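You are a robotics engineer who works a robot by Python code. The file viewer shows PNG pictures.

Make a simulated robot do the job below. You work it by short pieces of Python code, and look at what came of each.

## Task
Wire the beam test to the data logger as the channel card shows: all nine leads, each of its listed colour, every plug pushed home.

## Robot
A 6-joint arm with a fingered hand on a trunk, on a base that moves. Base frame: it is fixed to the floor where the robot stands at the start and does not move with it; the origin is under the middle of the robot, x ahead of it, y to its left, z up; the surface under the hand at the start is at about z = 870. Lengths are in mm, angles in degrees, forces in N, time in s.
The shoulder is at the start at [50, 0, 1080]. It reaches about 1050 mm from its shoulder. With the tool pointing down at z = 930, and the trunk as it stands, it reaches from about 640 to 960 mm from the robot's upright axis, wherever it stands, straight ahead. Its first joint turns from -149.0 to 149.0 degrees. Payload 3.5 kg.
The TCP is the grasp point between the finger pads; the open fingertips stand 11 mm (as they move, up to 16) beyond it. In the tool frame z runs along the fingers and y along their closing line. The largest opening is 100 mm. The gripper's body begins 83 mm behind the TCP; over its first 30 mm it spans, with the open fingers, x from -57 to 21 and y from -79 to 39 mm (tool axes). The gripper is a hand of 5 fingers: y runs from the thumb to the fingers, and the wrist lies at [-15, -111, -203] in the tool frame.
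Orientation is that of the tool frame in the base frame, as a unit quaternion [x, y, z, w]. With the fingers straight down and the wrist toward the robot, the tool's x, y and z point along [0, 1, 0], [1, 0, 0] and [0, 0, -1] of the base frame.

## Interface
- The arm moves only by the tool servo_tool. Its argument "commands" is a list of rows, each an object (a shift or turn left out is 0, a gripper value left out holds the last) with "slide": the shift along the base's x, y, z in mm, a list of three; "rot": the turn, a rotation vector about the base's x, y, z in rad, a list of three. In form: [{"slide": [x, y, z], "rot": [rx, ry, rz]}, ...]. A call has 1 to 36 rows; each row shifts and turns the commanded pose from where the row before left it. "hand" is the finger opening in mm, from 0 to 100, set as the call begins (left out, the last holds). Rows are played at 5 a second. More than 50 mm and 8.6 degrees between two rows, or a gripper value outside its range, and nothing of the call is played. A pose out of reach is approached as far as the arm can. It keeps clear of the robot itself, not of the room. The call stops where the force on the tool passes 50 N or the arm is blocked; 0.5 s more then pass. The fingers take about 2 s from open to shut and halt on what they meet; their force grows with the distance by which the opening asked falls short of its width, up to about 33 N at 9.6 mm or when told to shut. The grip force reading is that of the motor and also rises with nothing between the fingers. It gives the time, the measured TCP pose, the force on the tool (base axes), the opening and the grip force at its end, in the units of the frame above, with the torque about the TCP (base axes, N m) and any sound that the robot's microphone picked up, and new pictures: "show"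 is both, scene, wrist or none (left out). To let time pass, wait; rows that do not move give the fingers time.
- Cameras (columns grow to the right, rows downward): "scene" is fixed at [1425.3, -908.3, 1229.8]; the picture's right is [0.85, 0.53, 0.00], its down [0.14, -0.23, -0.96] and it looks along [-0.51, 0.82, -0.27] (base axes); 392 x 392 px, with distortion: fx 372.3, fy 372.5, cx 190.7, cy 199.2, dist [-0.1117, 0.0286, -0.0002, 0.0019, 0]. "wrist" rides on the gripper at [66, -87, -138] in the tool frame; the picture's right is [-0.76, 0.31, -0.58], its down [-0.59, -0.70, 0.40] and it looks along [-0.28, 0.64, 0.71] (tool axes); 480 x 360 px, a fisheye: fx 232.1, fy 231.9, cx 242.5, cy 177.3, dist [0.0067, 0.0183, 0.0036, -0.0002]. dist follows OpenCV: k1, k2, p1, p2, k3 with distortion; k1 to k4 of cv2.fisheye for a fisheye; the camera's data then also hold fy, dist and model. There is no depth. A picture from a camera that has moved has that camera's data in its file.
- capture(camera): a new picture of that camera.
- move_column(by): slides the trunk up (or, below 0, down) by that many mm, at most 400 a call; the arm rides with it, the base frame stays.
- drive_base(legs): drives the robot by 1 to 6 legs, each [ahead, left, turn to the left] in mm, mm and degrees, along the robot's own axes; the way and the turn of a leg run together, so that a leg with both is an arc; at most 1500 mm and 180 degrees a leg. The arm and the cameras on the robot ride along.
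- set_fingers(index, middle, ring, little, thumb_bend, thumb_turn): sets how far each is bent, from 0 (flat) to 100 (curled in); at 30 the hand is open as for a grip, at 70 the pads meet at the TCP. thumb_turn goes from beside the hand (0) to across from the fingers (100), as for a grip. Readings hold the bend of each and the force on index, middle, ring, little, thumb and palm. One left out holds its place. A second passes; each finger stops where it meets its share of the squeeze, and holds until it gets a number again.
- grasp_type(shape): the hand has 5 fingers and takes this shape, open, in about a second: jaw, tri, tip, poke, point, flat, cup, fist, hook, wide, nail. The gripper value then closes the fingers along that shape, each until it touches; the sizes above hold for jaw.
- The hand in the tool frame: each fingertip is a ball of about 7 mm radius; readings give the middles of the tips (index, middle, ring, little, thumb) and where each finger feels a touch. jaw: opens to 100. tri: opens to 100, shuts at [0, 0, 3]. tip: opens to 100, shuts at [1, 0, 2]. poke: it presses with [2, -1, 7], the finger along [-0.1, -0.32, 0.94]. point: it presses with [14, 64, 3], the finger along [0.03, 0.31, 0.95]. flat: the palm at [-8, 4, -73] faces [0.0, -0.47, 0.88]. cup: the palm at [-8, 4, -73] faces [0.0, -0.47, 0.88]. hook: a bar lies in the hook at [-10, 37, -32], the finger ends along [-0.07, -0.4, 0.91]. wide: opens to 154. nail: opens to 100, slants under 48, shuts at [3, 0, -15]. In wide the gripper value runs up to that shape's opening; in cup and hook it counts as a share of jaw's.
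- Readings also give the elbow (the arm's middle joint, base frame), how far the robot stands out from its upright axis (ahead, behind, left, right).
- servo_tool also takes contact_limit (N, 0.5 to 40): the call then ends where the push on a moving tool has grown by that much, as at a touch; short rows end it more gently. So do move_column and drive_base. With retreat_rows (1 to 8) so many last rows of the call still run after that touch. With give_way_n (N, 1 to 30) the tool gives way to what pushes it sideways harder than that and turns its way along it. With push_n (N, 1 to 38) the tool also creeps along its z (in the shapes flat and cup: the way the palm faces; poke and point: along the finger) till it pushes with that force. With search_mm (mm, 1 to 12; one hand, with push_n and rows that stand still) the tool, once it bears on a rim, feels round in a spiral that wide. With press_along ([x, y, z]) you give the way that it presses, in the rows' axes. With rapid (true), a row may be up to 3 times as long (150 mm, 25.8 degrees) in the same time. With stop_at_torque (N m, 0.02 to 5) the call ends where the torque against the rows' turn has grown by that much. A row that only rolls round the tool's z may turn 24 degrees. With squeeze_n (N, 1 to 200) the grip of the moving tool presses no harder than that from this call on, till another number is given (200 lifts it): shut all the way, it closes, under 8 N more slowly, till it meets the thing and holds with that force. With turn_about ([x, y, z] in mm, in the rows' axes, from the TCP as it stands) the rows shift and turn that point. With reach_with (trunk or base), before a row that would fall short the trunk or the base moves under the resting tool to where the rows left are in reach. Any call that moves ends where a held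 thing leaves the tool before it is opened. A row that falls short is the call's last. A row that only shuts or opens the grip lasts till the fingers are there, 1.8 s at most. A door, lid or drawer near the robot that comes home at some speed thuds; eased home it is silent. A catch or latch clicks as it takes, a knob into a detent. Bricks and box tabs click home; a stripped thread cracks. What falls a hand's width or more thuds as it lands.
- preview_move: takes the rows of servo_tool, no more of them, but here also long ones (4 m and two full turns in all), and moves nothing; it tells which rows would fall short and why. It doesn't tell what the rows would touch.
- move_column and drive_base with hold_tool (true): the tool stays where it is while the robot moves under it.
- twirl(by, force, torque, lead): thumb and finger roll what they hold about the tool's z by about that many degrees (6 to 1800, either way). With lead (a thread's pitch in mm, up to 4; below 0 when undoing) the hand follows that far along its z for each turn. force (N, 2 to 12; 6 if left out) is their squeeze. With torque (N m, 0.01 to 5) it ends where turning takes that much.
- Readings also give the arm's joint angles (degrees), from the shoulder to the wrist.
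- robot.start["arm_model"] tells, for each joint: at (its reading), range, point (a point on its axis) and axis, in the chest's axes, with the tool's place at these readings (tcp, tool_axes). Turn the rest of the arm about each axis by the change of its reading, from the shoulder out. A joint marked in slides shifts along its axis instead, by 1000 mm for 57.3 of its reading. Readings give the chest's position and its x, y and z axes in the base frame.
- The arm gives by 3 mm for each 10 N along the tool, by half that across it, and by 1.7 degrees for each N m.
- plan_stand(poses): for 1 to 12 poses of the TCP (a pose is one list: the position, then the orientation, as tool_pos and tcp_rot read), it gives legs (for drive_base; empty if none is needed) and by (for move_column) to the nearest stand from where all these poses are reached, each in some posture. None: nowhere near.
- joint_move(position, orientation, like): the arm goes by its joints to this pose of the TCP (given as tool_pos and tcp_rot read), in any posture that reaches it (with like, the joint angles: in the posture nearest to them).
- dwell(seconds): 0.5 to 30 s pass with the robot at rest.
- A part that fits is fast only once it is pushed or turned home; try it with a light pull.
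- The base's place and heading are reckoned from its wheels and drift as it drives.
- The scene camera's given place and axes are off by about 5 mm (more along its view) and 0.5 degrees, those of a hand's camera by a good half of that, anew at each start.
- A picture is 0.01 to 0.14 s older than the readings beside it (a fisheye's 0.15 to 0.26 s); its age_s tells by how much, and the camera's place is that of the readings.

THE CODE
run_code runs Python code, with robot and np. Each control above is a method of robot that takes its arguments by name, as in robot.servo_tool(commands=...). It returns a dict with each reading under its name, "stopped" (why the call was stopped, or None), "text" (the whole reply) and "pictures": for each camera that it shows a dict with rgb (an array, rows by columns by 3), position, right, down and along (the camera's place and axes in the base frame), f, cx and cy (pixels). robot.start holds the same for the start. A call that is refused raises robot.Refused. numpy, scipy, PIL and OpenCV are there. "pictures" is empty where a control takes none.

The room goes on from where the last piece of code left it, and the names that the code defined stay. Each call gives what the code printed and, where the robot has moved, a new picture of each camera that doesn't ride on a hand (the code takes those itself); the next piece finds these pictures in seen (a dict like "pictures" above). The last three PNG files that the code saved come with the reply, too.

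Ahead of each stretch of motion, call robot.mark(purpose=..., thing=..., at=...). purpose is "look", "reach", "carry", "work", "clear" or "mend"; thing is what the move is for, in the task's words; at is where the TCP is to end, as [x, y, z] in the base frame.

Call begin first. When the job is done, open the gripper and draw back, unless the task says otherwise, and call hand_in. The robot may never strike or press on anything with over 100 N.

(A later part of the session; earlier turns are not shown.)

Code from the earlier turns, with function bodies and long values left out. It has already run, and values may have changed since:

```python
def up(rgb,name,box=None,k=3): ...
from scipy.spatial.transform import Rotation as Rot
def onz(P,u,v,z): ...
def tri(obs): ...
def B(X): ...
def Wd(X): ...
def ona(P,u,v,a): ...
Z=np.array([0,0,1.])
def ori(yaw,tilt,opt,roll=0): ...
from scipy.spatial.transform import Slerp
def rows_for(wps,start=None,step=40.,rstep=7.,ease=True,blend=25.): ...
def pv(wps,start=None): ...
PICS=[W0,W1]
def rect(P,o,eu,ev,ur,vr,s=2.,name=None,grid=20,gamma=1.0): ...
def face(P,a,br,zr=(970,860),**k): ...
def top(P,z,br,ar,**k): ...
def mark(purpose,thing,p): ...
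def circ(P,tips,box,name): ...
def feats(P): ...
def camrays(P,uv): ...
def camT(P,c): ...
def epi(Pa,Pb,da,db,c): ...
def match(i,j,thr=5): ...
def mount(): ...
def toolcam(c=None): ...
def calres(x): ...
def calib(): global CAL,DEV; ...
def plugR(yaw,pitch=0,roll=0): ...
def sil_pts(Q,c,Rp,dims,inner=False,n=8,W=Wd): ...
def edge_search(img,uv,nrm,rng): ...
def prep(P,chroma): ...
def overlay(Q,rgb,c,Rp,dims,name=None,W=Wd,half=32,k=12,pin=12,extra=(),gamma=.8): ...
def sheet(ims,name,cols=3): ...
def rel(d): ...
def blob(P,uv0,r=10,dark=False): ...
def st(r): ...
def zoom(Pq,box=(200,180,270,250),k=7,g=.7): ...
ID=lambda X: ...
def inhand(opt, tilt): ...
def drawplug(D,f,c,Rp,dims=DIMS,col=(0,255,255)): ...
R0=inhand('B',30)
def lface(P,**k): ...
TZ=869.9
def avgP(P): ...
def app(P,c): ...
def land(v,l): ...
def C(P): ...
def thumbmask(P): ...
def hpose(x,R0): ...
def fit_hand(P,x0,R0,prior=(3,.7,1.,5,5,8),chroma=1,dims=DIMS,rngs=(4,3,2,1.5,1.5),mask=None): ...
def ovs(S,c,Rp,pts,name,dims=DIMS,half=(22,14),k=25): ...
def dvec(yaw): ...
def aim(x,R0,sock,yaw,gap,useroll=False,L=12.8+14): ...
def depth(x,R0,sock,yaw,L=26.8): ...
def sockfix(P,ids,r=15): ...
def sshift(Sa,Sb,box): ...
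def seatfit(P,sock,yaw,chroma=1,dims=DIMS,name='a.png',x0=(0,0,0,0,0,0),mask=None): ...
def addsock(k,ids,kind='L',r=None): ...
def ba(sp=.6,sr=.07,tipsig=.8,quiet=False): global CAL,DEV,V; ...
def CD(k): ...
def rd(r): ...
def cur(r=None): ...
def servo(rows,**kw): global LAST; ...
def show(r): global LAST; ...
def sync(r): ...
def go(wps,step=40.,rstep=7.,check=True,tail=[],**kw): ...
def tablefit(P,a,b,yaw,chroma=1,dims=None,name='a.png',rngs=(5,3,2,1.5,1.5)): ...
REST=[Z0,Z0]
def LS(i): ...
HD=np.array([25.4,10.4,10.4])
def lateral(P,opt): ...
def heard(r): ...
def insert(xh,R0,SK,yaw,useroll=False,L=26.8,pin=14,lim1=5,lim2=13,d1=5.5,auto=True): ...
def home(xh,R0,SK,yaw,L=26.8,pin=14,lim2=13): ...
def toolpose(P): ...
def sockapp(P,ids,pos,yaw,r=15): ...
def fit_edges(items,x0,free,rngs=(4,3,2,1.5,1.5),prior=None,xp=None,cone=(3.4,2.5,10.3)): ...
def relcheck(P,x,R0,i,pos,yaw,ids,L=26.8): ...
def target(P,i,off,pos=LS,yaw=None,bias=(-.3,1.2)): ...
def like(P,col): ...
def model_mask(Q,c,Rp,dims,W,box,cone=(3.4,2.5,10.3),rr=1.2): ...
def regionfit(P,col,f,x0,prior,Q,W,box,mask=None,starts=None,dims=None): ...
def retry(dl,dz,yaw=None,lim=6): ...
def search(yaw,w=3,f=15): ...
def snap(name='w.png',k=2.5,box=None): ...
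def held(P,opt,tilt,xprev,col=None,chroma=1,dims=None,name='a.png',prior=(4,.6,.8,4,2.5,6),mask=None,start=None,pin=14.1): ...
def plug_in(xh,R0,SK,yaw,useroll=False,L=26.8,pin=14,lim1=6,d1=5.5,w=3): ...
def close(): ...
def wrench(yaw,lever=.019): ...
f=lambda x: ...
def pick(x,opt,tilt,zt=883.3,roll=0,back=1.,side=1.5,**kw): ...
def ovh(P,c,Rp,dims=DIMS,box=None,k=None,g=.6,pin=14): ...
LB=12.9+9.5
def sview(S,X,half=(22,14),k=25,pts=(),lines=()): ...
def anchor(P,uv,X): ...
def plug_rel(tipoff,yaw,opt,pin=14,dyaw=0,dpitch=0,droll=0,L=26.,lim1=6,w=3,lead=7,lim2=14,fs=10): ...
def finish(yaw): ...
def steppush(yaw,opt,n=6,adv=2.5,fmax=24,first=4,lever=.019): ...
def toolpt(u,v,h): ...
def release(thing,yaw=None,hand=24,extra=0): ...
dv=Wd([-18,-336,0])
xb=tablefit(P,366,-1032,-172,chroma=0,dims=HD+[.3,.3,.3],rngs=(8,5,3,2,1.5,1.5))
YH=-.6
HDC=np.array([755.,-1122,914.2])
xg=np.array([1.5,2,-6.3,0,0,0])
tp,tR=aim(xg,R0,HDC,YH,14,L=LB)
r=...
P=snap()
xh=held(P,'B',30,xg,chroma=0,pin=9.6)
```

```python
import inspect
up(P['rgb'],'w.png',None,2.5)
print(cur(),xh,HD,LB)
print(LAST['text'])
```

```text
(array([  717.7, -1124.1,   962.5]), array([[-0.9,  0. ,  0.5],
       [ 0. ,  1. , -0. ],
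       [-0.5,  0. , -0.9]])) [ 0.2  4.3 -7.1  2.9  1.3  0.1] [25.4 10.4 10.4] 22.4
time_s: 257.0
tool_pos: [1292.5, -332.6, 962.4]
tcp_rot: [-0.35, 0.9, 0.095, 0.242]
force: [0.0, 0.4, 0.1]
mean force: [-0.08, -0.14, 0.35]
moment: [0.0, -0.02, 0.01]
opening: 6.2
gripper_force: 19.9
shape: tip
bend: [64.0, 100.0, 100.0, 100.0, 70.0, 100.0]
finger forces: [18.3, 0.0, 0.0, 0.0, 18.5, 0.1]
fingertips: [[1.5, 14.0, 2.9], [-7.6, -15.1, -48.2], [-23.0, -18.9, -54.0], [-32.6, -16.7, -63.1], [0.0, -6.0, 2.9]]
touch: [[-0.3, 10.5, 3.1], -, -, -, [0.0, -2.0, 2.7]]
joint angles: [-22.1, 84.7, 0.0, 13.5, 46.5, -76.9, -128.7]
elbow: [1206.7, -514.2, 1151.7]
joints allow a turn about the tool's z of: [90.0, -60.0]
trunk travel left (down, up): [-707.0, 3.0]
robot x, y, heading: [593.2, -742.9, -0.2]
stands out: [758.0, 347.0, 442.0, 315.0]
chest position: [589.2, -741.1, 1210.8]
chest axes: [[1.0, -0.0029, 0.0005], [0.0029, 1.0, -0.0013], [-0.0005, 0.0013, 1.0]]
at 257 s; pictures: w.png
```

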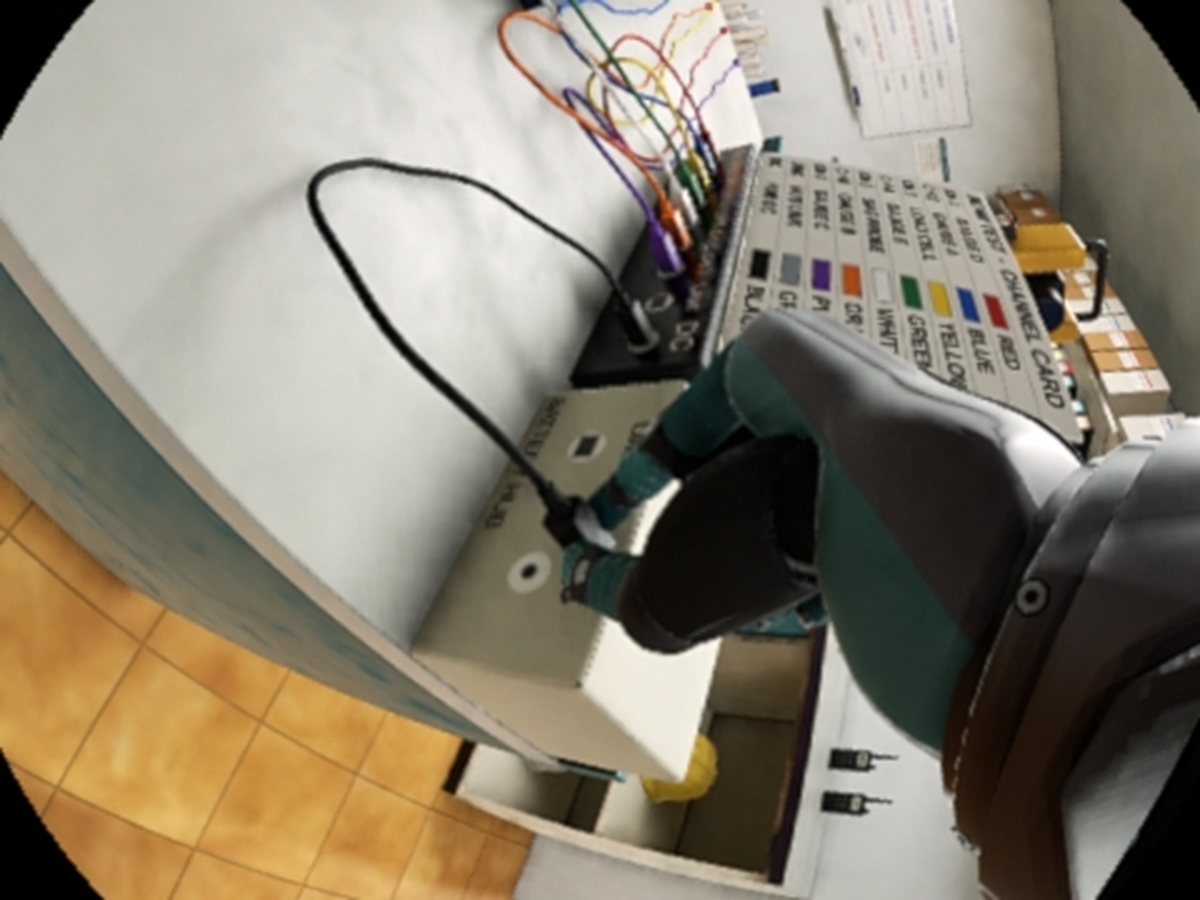

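```python
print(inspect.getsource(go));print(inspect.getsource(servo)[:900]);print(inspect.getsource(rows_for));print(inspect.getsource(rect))
Q=C(P)
uvD,ax=blob(P,np.array([530,571])/2.5,r=14);print(uvD,ax)
uvL,ax=blob(P,np.array([587,445])/2.5,r=14);print(uvL,ax)
for a in (750,752,754,756): print(a,ona(Q,*uvD,a),ona(Q,*uvL,a+.7))
for uv in [(415,640),(470,530),(520,445),(548,400)]: print(B(onz(Q,uv[0]/2.5-.3,uv[1]/2.5-.3,TZ)))
print(toolpose(P)[0],cur()[0])
top(Q,TZ,(-1020,-1180),(800,700),s=6,name='a.png',grid=10)
```

```text
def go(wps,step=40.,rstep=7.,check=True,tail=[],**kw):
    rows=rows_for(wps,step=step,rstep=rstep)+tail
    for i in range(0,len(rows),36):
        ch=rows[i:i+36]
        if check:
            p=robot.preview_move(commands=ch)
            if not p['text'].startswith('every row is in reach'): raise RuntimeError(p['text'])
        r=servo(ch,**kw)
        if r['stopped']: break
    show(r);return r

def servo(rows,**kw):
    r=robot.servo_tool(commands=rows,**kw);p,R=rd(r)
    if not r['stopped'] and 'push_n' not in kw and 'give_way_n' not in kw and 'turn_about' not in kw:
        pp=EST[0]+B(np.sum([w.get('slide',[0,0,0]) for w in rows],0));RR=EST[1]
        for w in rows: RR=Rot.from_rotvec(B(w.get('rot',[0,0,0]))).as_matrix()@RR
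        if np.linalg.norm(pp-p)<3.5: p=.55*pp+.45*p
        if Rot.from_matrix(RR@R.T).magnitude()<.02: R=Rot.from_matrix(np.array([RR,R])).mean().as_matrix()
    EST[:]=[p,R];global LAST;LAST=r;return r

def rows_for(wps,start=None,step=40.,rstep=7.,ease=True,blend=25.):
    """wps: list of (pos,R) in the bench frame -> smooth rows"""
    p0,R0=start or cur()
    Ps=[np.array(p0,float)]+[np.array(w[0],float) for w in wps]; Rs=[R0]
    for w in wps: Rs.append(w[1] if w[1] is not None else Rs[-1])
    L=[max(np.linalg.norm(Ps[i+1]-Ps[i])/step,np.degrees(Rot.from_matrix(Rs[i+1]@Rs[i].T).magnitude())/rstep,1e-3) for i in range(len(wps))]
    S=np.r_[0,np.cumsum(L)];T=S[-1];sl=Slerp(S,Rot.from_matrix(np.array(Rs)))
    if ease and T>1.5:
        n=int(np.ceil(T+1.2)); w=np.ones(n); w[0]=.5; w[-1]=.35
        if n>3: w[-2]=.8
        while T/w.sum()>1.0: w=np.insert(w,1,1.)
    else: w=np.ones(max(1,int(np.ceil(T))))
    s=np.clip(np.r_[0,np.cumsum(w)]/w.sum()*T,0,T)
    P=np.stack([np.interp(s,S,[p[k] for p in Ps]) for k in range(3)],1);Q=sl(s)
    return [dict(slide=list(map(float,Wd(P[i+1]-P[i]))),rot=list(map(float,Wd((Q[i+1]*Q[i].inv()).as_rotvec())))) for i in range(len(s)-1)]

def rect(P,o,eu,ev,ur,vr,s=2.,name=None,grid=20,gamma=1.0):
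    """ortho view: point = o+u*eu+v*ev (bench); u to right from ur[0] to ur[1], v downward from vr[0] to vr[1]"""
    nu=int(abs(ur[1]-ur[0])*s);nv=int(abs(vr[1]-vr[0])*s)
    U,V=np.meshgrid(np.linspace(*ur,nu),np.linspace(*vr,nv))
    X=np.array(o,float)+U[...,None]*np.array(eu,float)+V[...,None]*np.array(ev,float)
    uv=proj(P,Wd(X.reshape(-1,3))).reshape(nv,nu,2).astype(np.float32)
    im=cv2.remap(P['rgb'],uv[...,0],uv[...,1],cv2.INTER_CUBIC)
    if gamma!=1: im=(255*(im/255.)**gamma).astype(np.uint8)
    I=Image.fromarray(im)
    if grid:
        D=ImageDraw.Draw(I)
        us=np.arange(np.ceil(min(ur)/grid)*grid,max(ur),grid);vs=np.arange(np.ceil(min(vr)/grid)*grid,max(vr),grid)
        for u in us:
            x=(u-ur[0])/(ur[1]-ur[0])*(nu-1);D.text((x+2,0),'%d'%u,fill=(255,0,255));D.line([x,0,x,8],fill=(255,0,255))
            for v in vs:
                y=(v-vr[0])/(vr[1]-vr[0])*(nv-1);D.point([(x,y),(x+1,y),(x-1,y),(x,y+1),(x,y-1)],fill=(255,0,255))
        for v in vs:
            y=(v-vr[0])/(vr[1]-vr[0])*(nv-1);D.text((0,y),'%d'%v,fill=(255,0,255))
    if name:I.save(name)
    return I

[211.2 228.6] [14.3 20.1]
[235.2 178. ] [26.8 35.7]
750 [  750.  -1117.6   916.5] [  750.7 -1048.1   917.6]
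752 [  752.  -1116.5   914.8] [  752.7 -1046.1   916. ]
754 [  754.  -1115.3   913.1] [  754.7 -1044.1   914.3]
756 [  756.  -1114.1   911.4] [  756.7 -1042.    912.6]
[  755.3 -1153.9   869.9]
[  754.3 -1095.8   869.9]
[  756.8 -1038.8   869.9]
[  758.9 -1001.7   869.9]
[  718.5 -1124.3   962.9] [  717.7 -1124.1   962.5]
at 257 s; pictures: a.png
```

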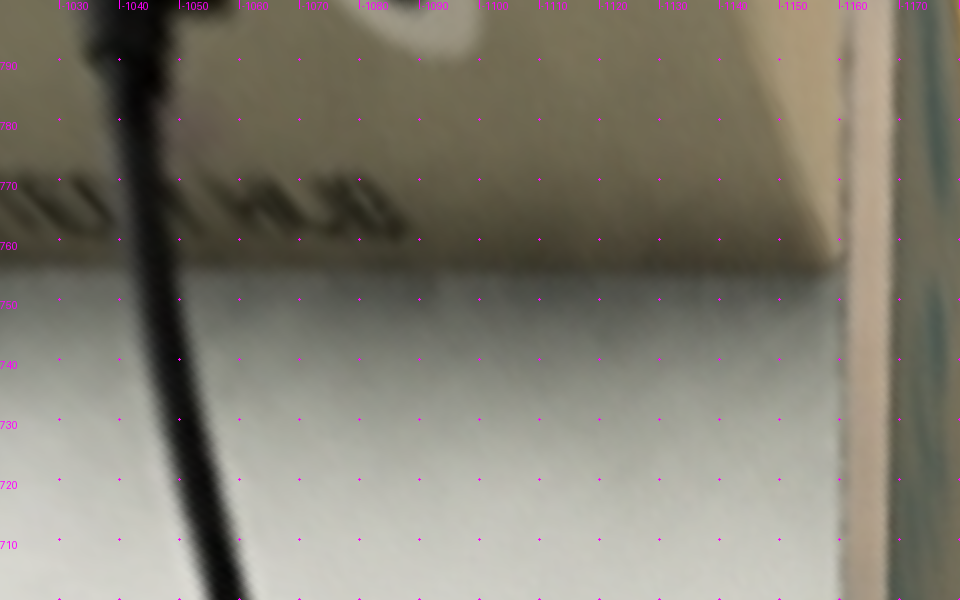

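```python
for uv in [(582,685),(600,625),(668,425),(690,385)]: print(ona(Q,uv[0]/2.5-.3,uv[1]/2.5-.3,754.7))
face(Q,754.7,(-990,-1180),(990,860),s=5,name='a.png',grid=10)
print(robot.start['text'][:3000])
```

```text
[  754.7 -1157.6   953.8]
[  754.7 -1134.3   952.5]
[  754.7 -1033.5   951.9]
[  754.7 -1006.3   956.5]
time_s: 0.0
tool_pos: [701.6, 243.9, 1078.6]
tcp_rot: [0.708, 0.707, 0.0, 0.0]
force: [0.1, -0.1, 0.4]
moment: [0.01, 0.0, -0.01]
opening: 100.0
gripper_force: 0.0
shape: jaw
bend: [30.0, 30.0, 30.0, 30.0, 30.0, 98.0]
finger forces: [0.0, 0.0, 0.0, 0.0, 0.1, 0.1]
fingertips: [[7.0, 55.0, -0.4], [-10.6, 55.9, 3.0], [-28.1, 57.4, 0.1], [-43.3, 52.7, -21.4], [0.1, -57.8, 3.5]]
joint angles: [-22.9, 109.0, 0.0, 8.1, -14.0, -74.7, 22.4]
elbow: [502.0, 189.6, 1248.5]
trunk travel left (down, up): [-575.0, 135.0]
robot x, y, heading: [1.4, -0.6, -0.0]
stands out: [772.0, 313.0, 329.0, 310.0]
chest position: [-1.6, 0.9, 1079.5]
chest axes: [[1.0, 0.0, 0.0006], [0.0, 1.0, -0.0012], [-0.0006, 0.0012, 1.0]]
at 257 s; pictures: a.png
```

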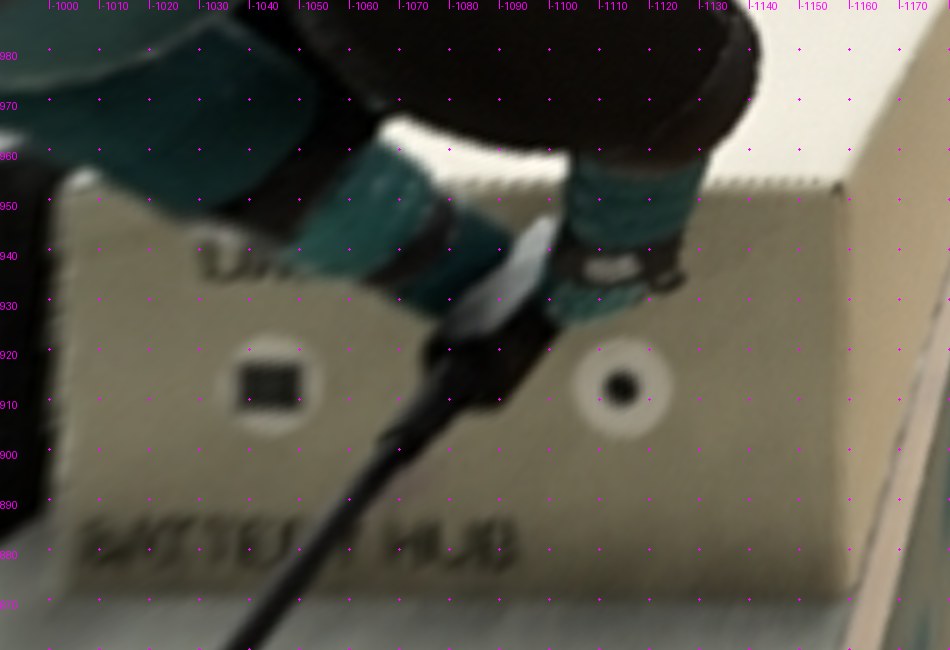

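```python
p,R=toolpose(P);pe,Re=cur()
HDC=np.array([753.7,-1115.5,913.4]);HLK=np.array([754.4,-1043.7,913.9])
SK=HDC+(pe-p)*.7
tp,tR=aim(xh,R0,SK,YH,11,L=LB);print(tp)
mark('carry','black lead plug to hub DC',tp)
r=go([(tp,tR)],step=18,tail=REST)
P=snap();Q=C(P)
xh2=held(P,'B',30,xh,chroma=0,pin=9.5,start=xh)
```

```text
[  719.4 -1119.3   920.2]
t 258.4 tcp [  721.  -1119.3   920.4] F [ 0.6 -0.3  1. ] open 6.2 ff [18.2, 0.0, 0.0, 0.0, 18.3, 0.0] [] 
pic 60
held [-1.3  4.  -7.3  0.9  0.4  0.5 -0.2] tip [20.9  4.3 -7.2] 0.27
at 259 s; pictures: scene, w.png, a.png
```

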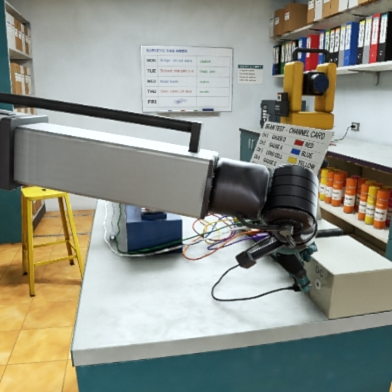

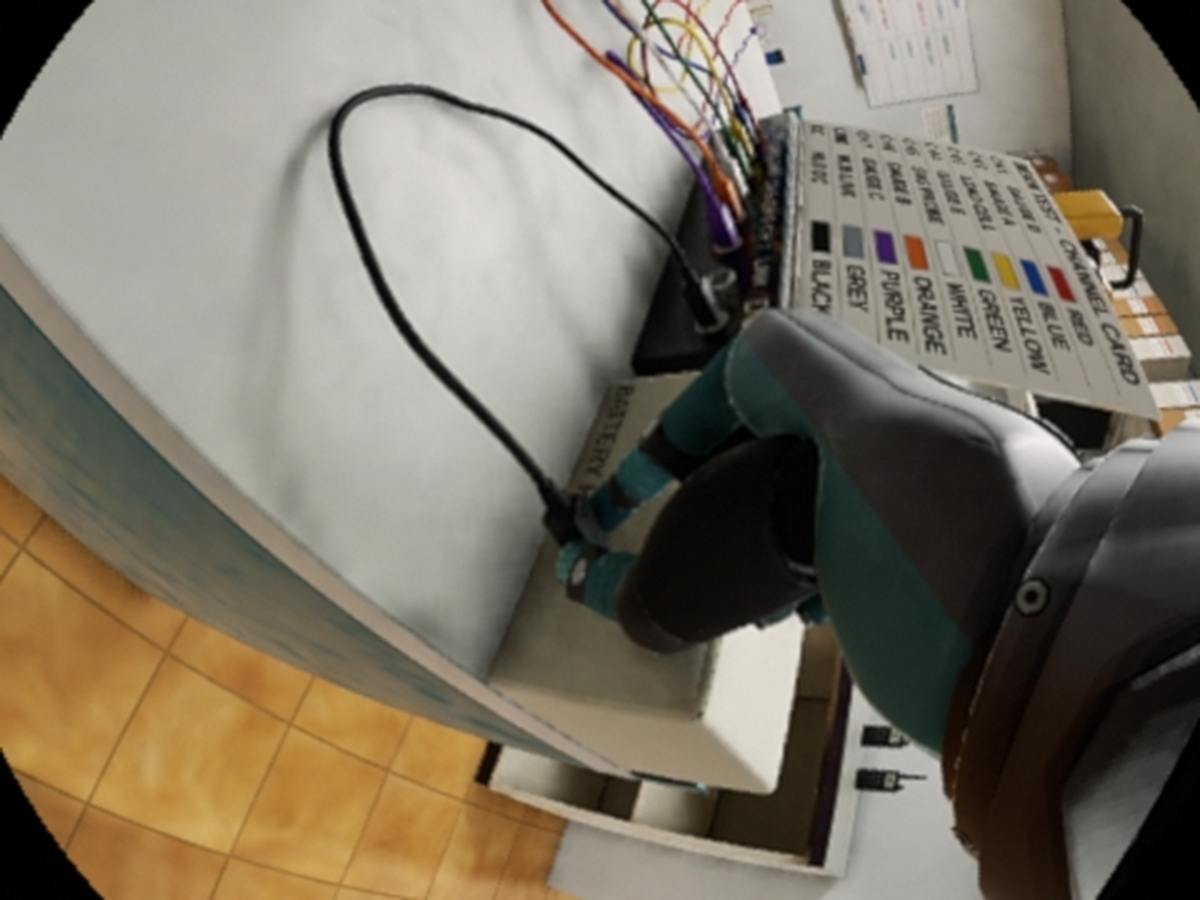

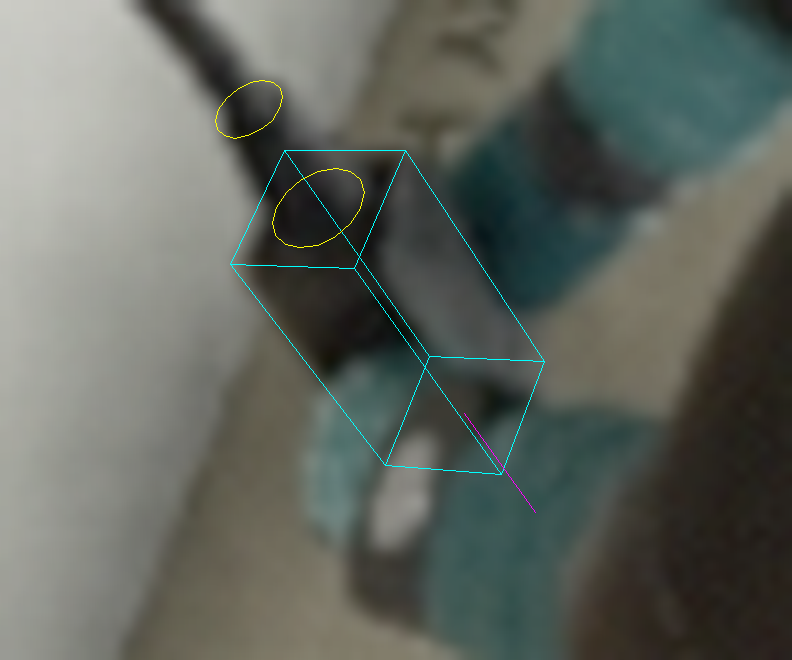

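```python
Q0=C(PICS[59])
I1=face(Q0,754.7,(-990,-1180),(975,860),s=5,grid=10);I2=face(Q,754.7,(-990,-1180),(975,860),s=5,grid=10)
sheet([I1,I2],'a.png',1)
X,e=tri([(Q0,582/2.5-.3,685/2.5-.3),(Q,703/2.5-.3,715/2.5-.3)]);print(B(X),e)
print(toolpose(P)[0],cur()[0])
```

```text
[  753.6 -1157.9   954.5] [0.1, 0.1]
[  719.9 -1119.    920.1] [  720.1 -1119.3   920.3]
at 259 s; pictures: a.png
```

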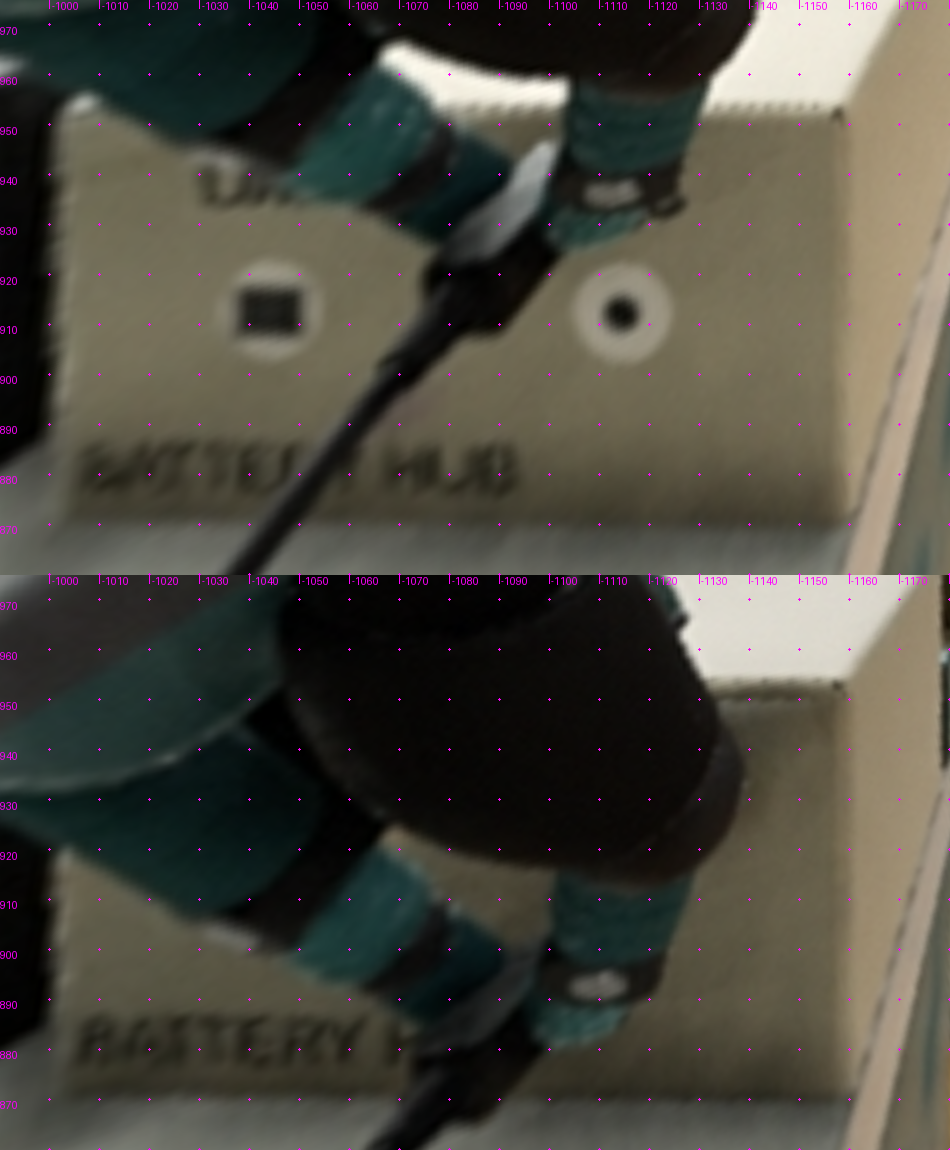

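```python
def mouth(tipoff,yaw,opt,pin=14,dyaw=0,dpitch=0,droll=0,L=26.,lim1=6,w=3,fs=10,d1=None):
    global DEP
    Rs=plugR(yaw);d=Rs[:,0];e=Rs[:,1];p0,R0_=cur()
    dR=Rs@plugR(dyaw,dpitch,droll)@Rs.T;arm=d*L-Z*6.3
    p1=p0+Rs@(np.array([-3,0,0])-tipoff)+(arm-dR@arm);d1=min(5.5,pin*.42) if d1 is None else d1
    dep=lambda:(cur()[0]-p1)@d-3;DEP=dep
    rows=rows_for([(p1,dR@R0_)],step=5,rstep=2,ease=False)+[rel(d*1.4)]*int(round((3+d1)/1.4))
    r=servo(rows,contact_limit=lim1);show(r);print('depth %.1f'%dep(),'side',(Rs.T@(cur()[0]-p1))[1:])
    if r['stopped'] and dep()<min(3,d1-1.8):
        if dep()<-5: print('EARLY CONTACT');return 'early'
        base=dep();r=search(yaw,w,fs);print('after search %.1f'%dep(),'side',(Rs.T@(cur()[0]-p1))[1:])
        if dep()-base<2.5: print('NOT FOUND');return 'notfound'
        DEP=lambda:dep()-base
        if heard(r): return 'snap'
    return 'in'
def drive(yaw,opt,pin=14,lead=7,lim2=17,sq=30,extra=5):
    Rs=plugR(yaw);d=Rs[:,0];e=Rs[:,1];sg=1 if opt=='B' else -1
    F=Rs.T@B(LAST['force']);lat=np.clip(np.array([0,F[1],F[2]])*.28,-1.5,1.5)*(np.hypot(F[1],F[2])>1.5)
    n=int(np.ceil((pin+extra-DEP()-max(0,-F[0]-3)*.3)/1.5));m=min(n,6)
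    rows=[dict(slide=list(map(float,Wd(d*1.5+(Rs@lat if k==0 else 0)+(-sg*e*.7/m if k<m else 0)))),rot=[0,0,float(np.radians(sg*lead/m)) if k<m else 0.]) for k in range(n)]
    r=servo(rows,contact_limit=lim2,hand=0,squeeze_n=sq);show(r);print('depth %.1f'%DEP(),[np.round(v,2).tolist() for v in wrench(yaw)],r['touch'][0],r['touch'][4])
    if heard(r): return finish(yaw)
    print('NO SNAP');return False
xa=(np.array(xh)+np.array(xh2))/2
p,R=toolpose(P);c,Rp=hpose(xa,R0);Rs=plugR(YH)
t=Rs.T@(p+R@(c+Rp[:,0]*LB)-HDC)-np.array([0,-.7,.8]);ang=Rot.from_matrix(Rs.T@R@Rp).as_euler('ZYX',degrees=True);print(t,ang)
mark('work','black lead plug into hub DC',cur()[0]+dvec(YH)*21)
s=mouth(t,YH,'B',pin=9.5,dyaw=-ang[0],dpitch=ang[1],L=LB);print(s)
if s=='in': ok=drive(YH,'B',pin=9.5)
P=snap()
```

```text
[-11.9   0.7  -1.4] [-0.8  0.4  0.2]
t 260.1 tcp [  732.9 -1120.3   923.8] F [-4.   1.8  1.1] open 6.3 ff [19.9, 0.0, 0.0, 0.0, 18.5, 0.0] [] 
depth 0.9 side [0.1 2.2]
in
t 262.4 tcp [  741.9 -1121.    923. ] F [-17.6   0.4   0.9] open 6.1 ff [29.5, 0.0, 0.0, 0.1, 29.9, 0.0] ['heard: snap'] 
depth 9.9 [[-17.56, 0.19, 0.9], [0.0, 0.06, 0.13], [0.0, 0.01, 0.13]] [2.0, 10.2, 2.9] [2.9, -1.7, 3.4]
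snap; pressing 17.6
pic 61
at 263 s; pictures: scene, w.png
```

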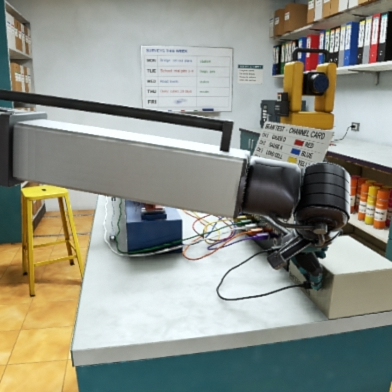

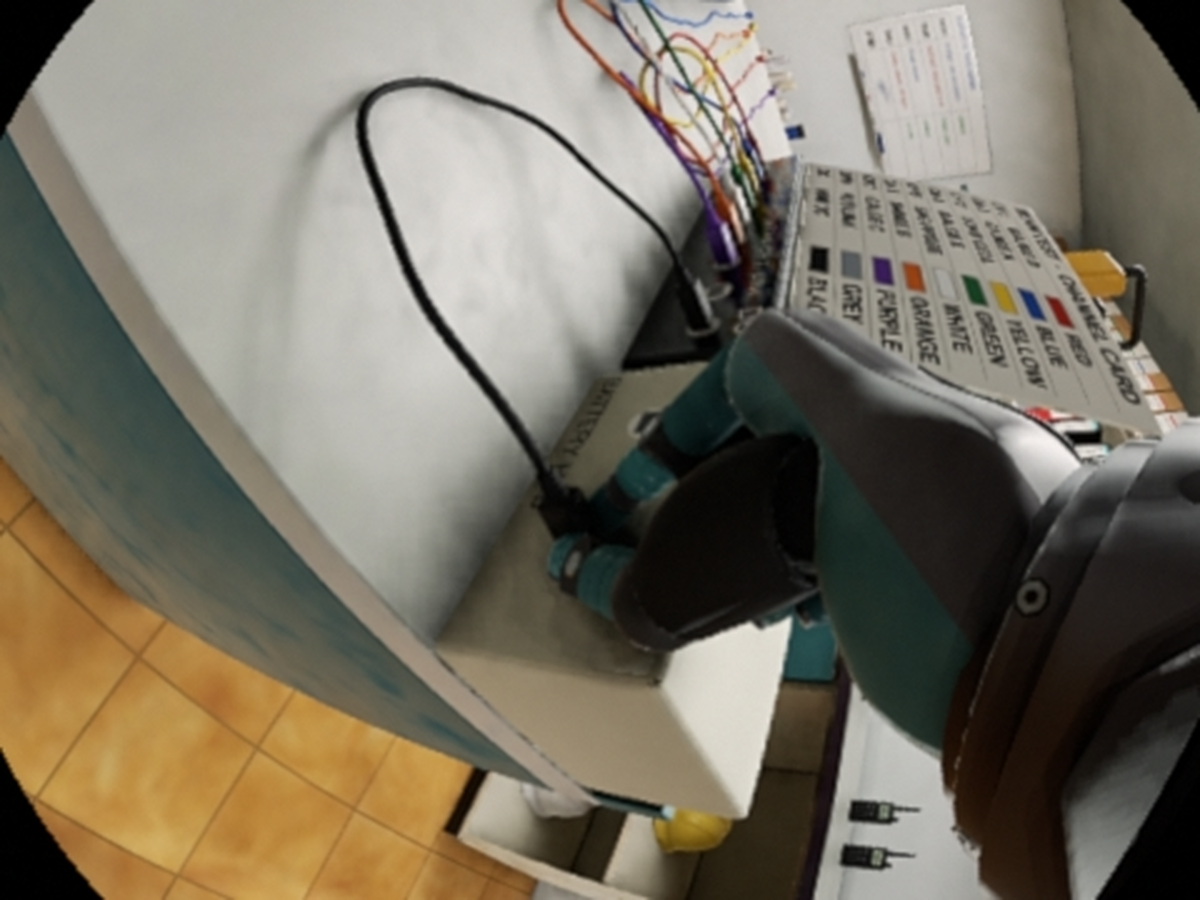

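```python
p,R=release('black lead plug',YH)
Rg=ori(90,15,'A')
sl=Slerp([0,1],Rot.from_matrix(np.array([R,Rg])))
wps=[(p+[-22,0,45],R),(np.array([660,-1020,1070.]),sl(.2).as_matrix()),(np.array([540,-780,1130.]),sl(.62).as_matrix()),(np.array([400,-480,1110.]),Rg)]
mark('reach','grey lead plug',wps[-1][0])
r=go(wps,step=45,rstep=8,tail=REST,hand=40)
P=snap();Q=C(P)
top(Q,TZ+4,(-200,-900),(560,320),s=2,name='a.png',grid=50,gamma=.8)
```

```text
t 263.8 tcp [  742.9 -1120.5   921.2] F [-3.7  2.1 -0.9] open 28.8 ff [0.0, 0.0, 0.1, 0.0, 3.8, 0.0] [] 
t 269.2 tcp [ 400.7 -481.8 1110.6] F [ 0.6  0.7 -0.3] open 39.0 ff [0.0, 0.0, 0.0, 0.1, 0.0, 0.0] [] 
pic 62
at 269 s; pictures: scene, w.png, a.png
```

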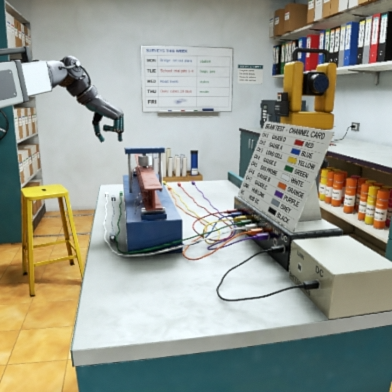

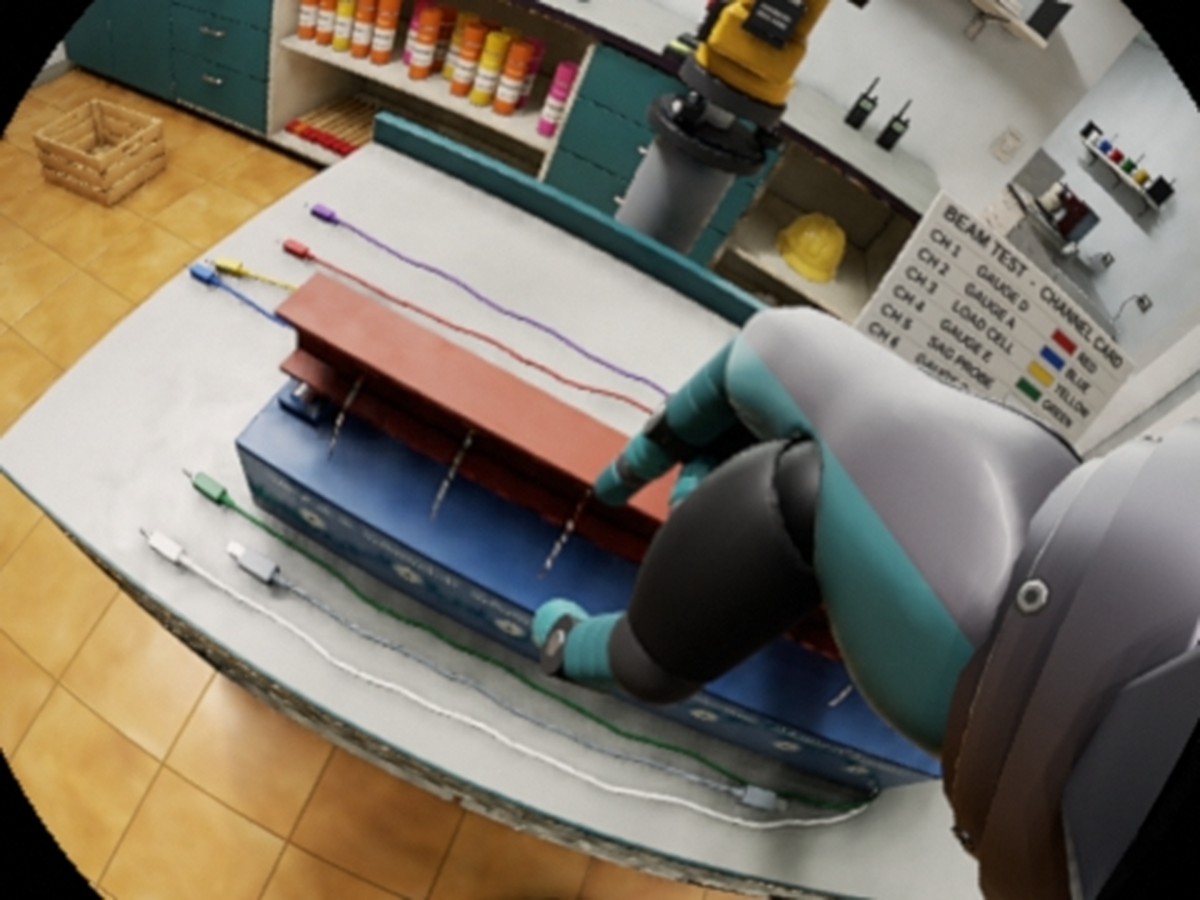

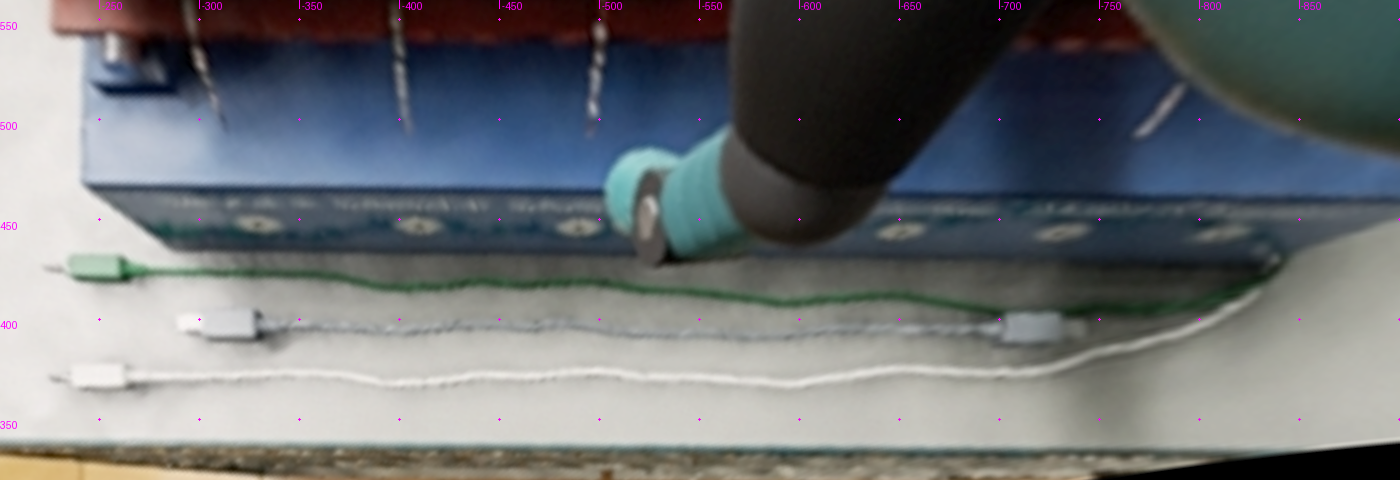

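```python
Rg=ori(90,22,'A',roll=-6);print(Rg[:,1],Rg[:,2])
tp=np.array([392,-342,922.])
mark('reach','grey lead plug',tp)
r=go([(np.array([390,-385,1000.]),Rg),(tp,Rg)],step=35,tail=REST,hand=28)
P=snap();Q=C(P)
top(Q,TZ+6,(-260,-380),(450,350),s=8,name='a.png',grid=10,gamma=.9)
```

```text
[ 1.  -0.   0.1] [ 0.1  0.4 -0.9]
t 271.4 tcp [ 393.3 -343.8  921.3] F [ 1.1  0.6 -0.2] open 25.7 ff [0.0, 0.0, 0.0, 0.1, 0.1, 0.0] [] 
pic 63
at 271 s; pictures: scene, w.png, a.png
```

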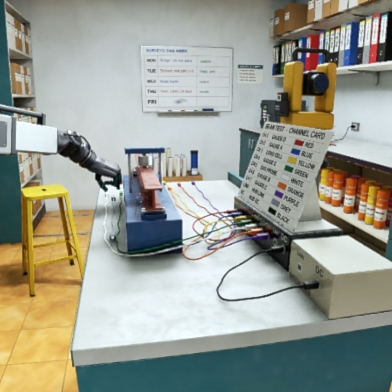

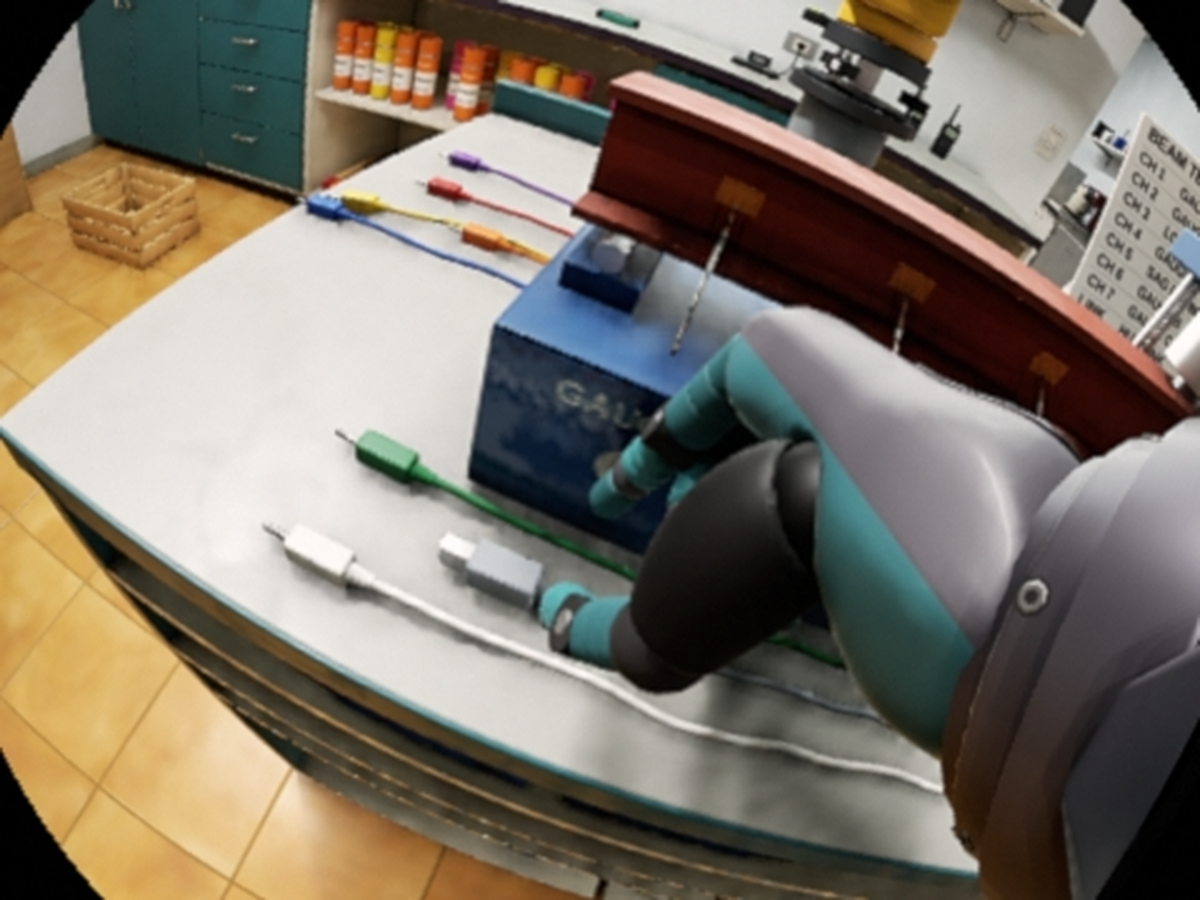

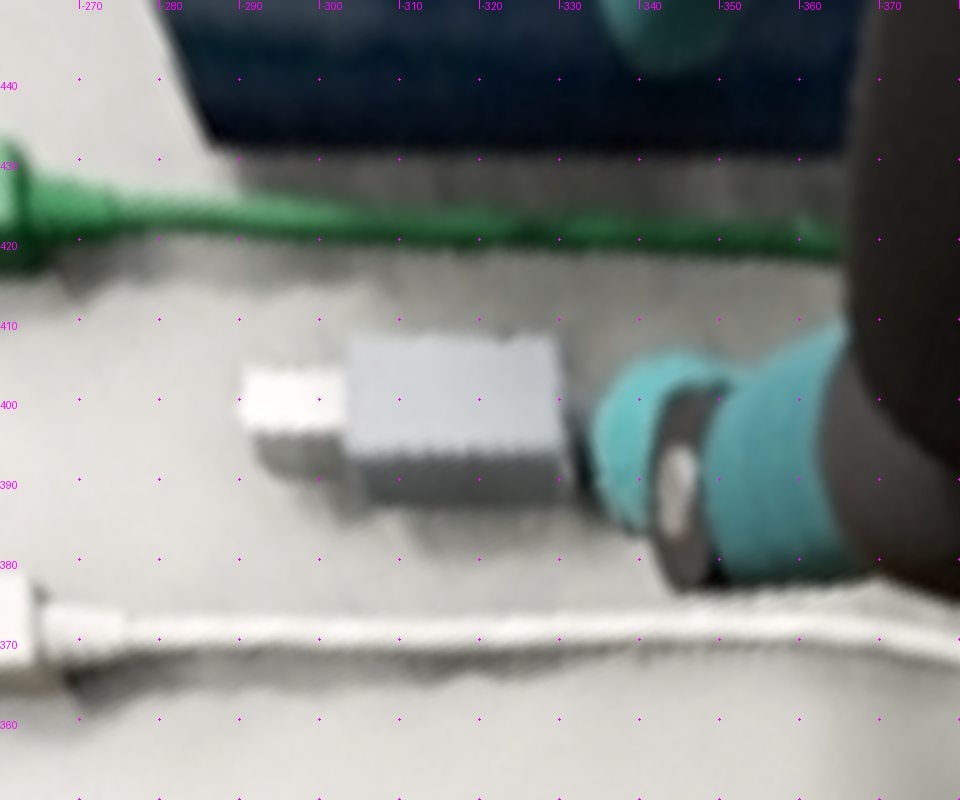

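```python
zoom(P,(165,200,235,255),16,1.6).save('a.png')
print(B(Q['position']))
Q0=C(PICS[59]);face(Q0,753.9,(-1025,-1065),(930,897),s=24,name='b.png',grid=5)
```

```text
[ 289.9 -334.5 1068.8]
at 271 s; pictures: a.png, b.png
```

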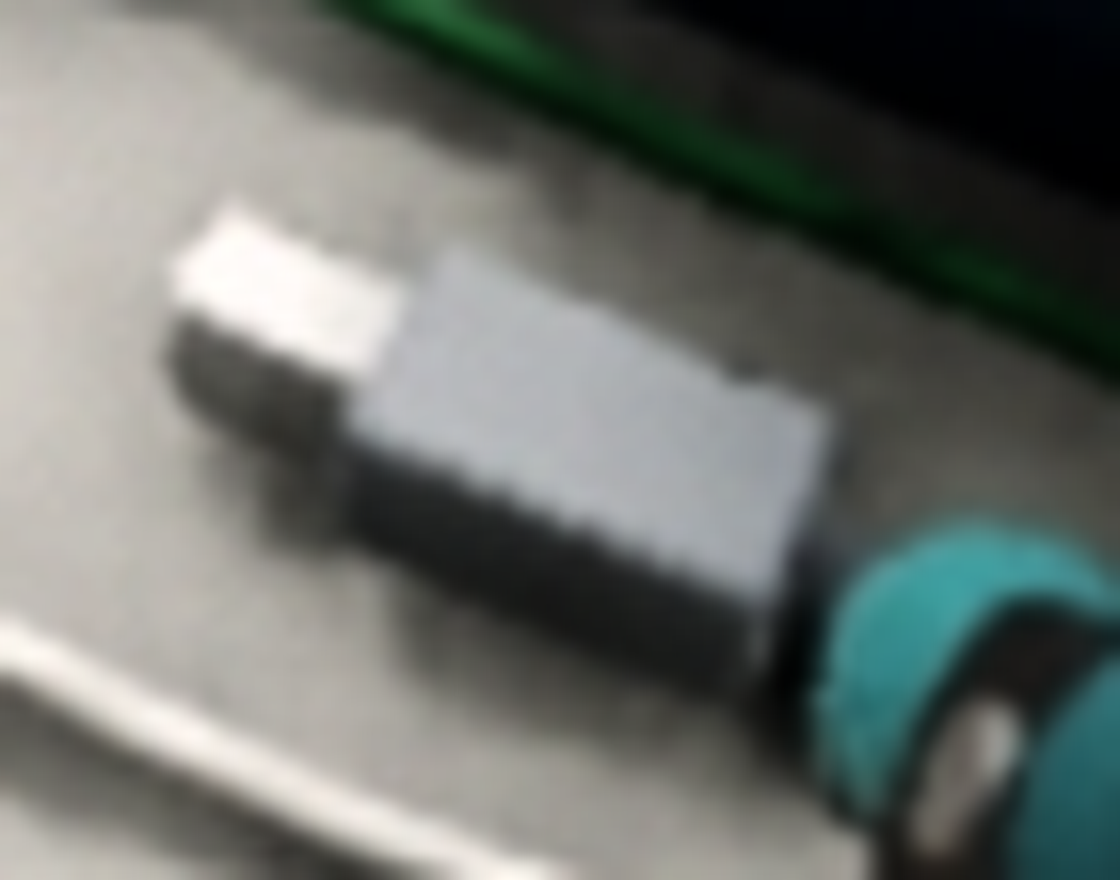

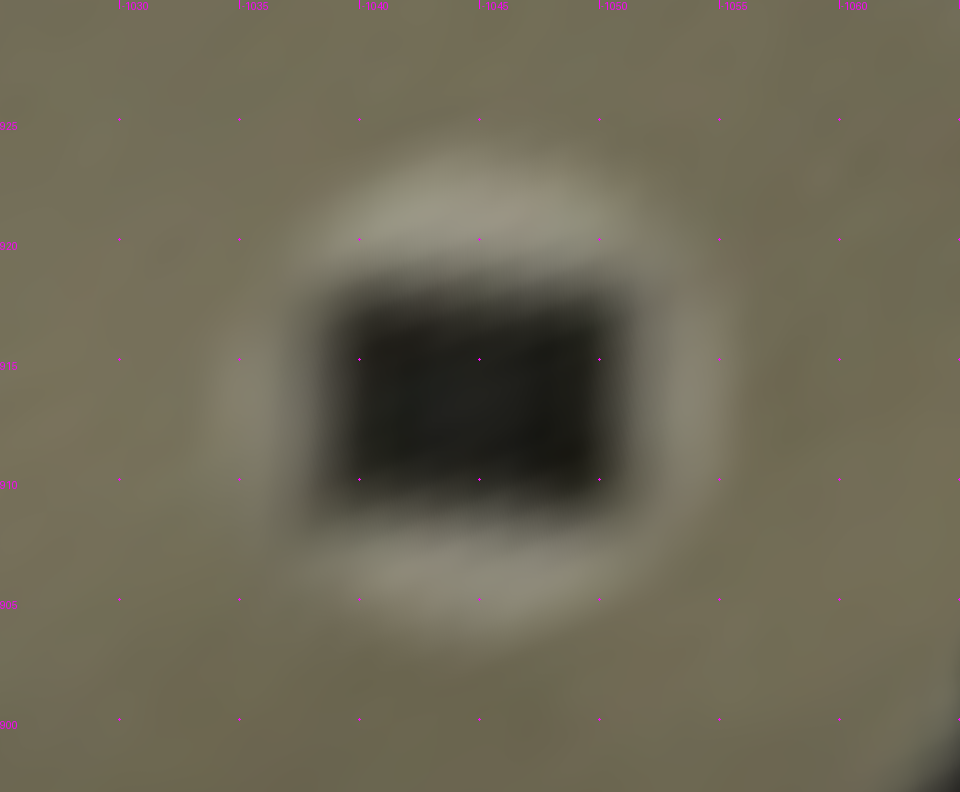

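```python
f=lambda x,y:(165+x/16-.5,200+y/16-.5)
b1=B(onz(Q,*f(345,530),TZ));b2=B(onz(Q,*f(725,690),TZ));print(b1,b2)
an=(b1[0]+b2[0])/2
t1=ona(Q,*f(350,425),an);t2=ona(Q,*f(760,610),an);print(t1,t2)
zt=(t1[2]+t2[2])/2
print(B(onz(Q,*f(452,248),zt)),B(onz(Q,*f(835,415),zt)))
for z in (zt-1,zt-2,zt-3):
    print(z,[B(onz(Q,*f(*u),z))[:2] for u in [(232,200),(170,275),(355,375),(410,290)]])
for z in (TZ+1,TZ+2,TZ+3): print(z,[B(onz(Q,*f(*u),z))[:2] for u in [(175,375),(335,460)]])
# profiles across
I=top(Q,TZ+6,(-285,-335),(415,380),s=20,name='a.png',grid=5,gamma=1.3)
A=np.array(top(Q,TZ+6,(-294,-301),(415,380),s=2,grid=0)).mean((1,2));print(np.round(A).astype(int).tolist())
A=np.array(top(Q,TZ+6,(-308,-326),(415,380),s=2,grid=0)).mean((1,2));print(np.round(A).astype(int).tolist())
zoom(PICS[62],(84,208,120,242),24,1.3).save('b.png')
```

```text
[ 390.2 -305.4  869.9] [ 390.7 -329.9  869.9]
[ 390.5 -304.6  881.8] [ 390.5 -330.1  881.5]
[ 404.2 -304.9  881.6] [ 404.4 -329.5  881.6]
880.6367484163194 [array([ 401.5, -291.8]), array([ 395.1, -290.9]), array([ 394.2, -303.3]), array([ 401. , -303.7])]
879.6367484163194 [array([ 402.1, -291.5]), array([ 395.6, -290.6]), array([ 394.8, -303.1]), array([ 401.6, -303.6])]
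878.6367484163194 [array([ 402.7, -291.3]), array([ 396.2, -290.4]), array([ 395.3, -303. ]), array([ 402.2, -303.4])]
870.9 [array([ 394.3, -292. ]), array([ 393.7, -303.1])]
871.9 [array([ 393.8, -292.2]), array([ 393.2, -303.2])]
872.9 [array([ 393.3, -292.4]), array([ 392.6, -303.4])]
[127, 140, 155, 170, 181, 189, 194, 196, 198, 198, 198, 198, 198, 197, 197, 198, 199, 198, 197, 197, 198, 204, 215, 228, 240, 246, 249, 250, 250, 249, 249, 250, 251, 252, 251, 244, 228, 202, 169, 141, 124, 117, 115, 114, 111, 108, 105, 106, 113, 125, 141, 155, 163, 167, 170, 173, 177, 181, 185, 189, 193, 196, 199, 202, 204, 205, 206, 207, 208, 208]
[117, 118, 120, 122, 125, 128, 131, 133, 135, 137, 138, 141, 146, 156, 169, 182, 193, 198, 200, 201, 200, 200, 200, 201, 201, 201, 201, 202, 202, 203, 203, 204, 204, 204, 204, 205, 206, 206, 205, 201, 192, 176, 155, 129, 104, 86, 76, 72, 70, 68, 66, 64, 62, 61, 61, 66, 76, 89, 102, 112, 118, 123, 128, 132, 136, 141, 147, 154, 162, 171]
at 271 s; pictures: a.png, b.png
```

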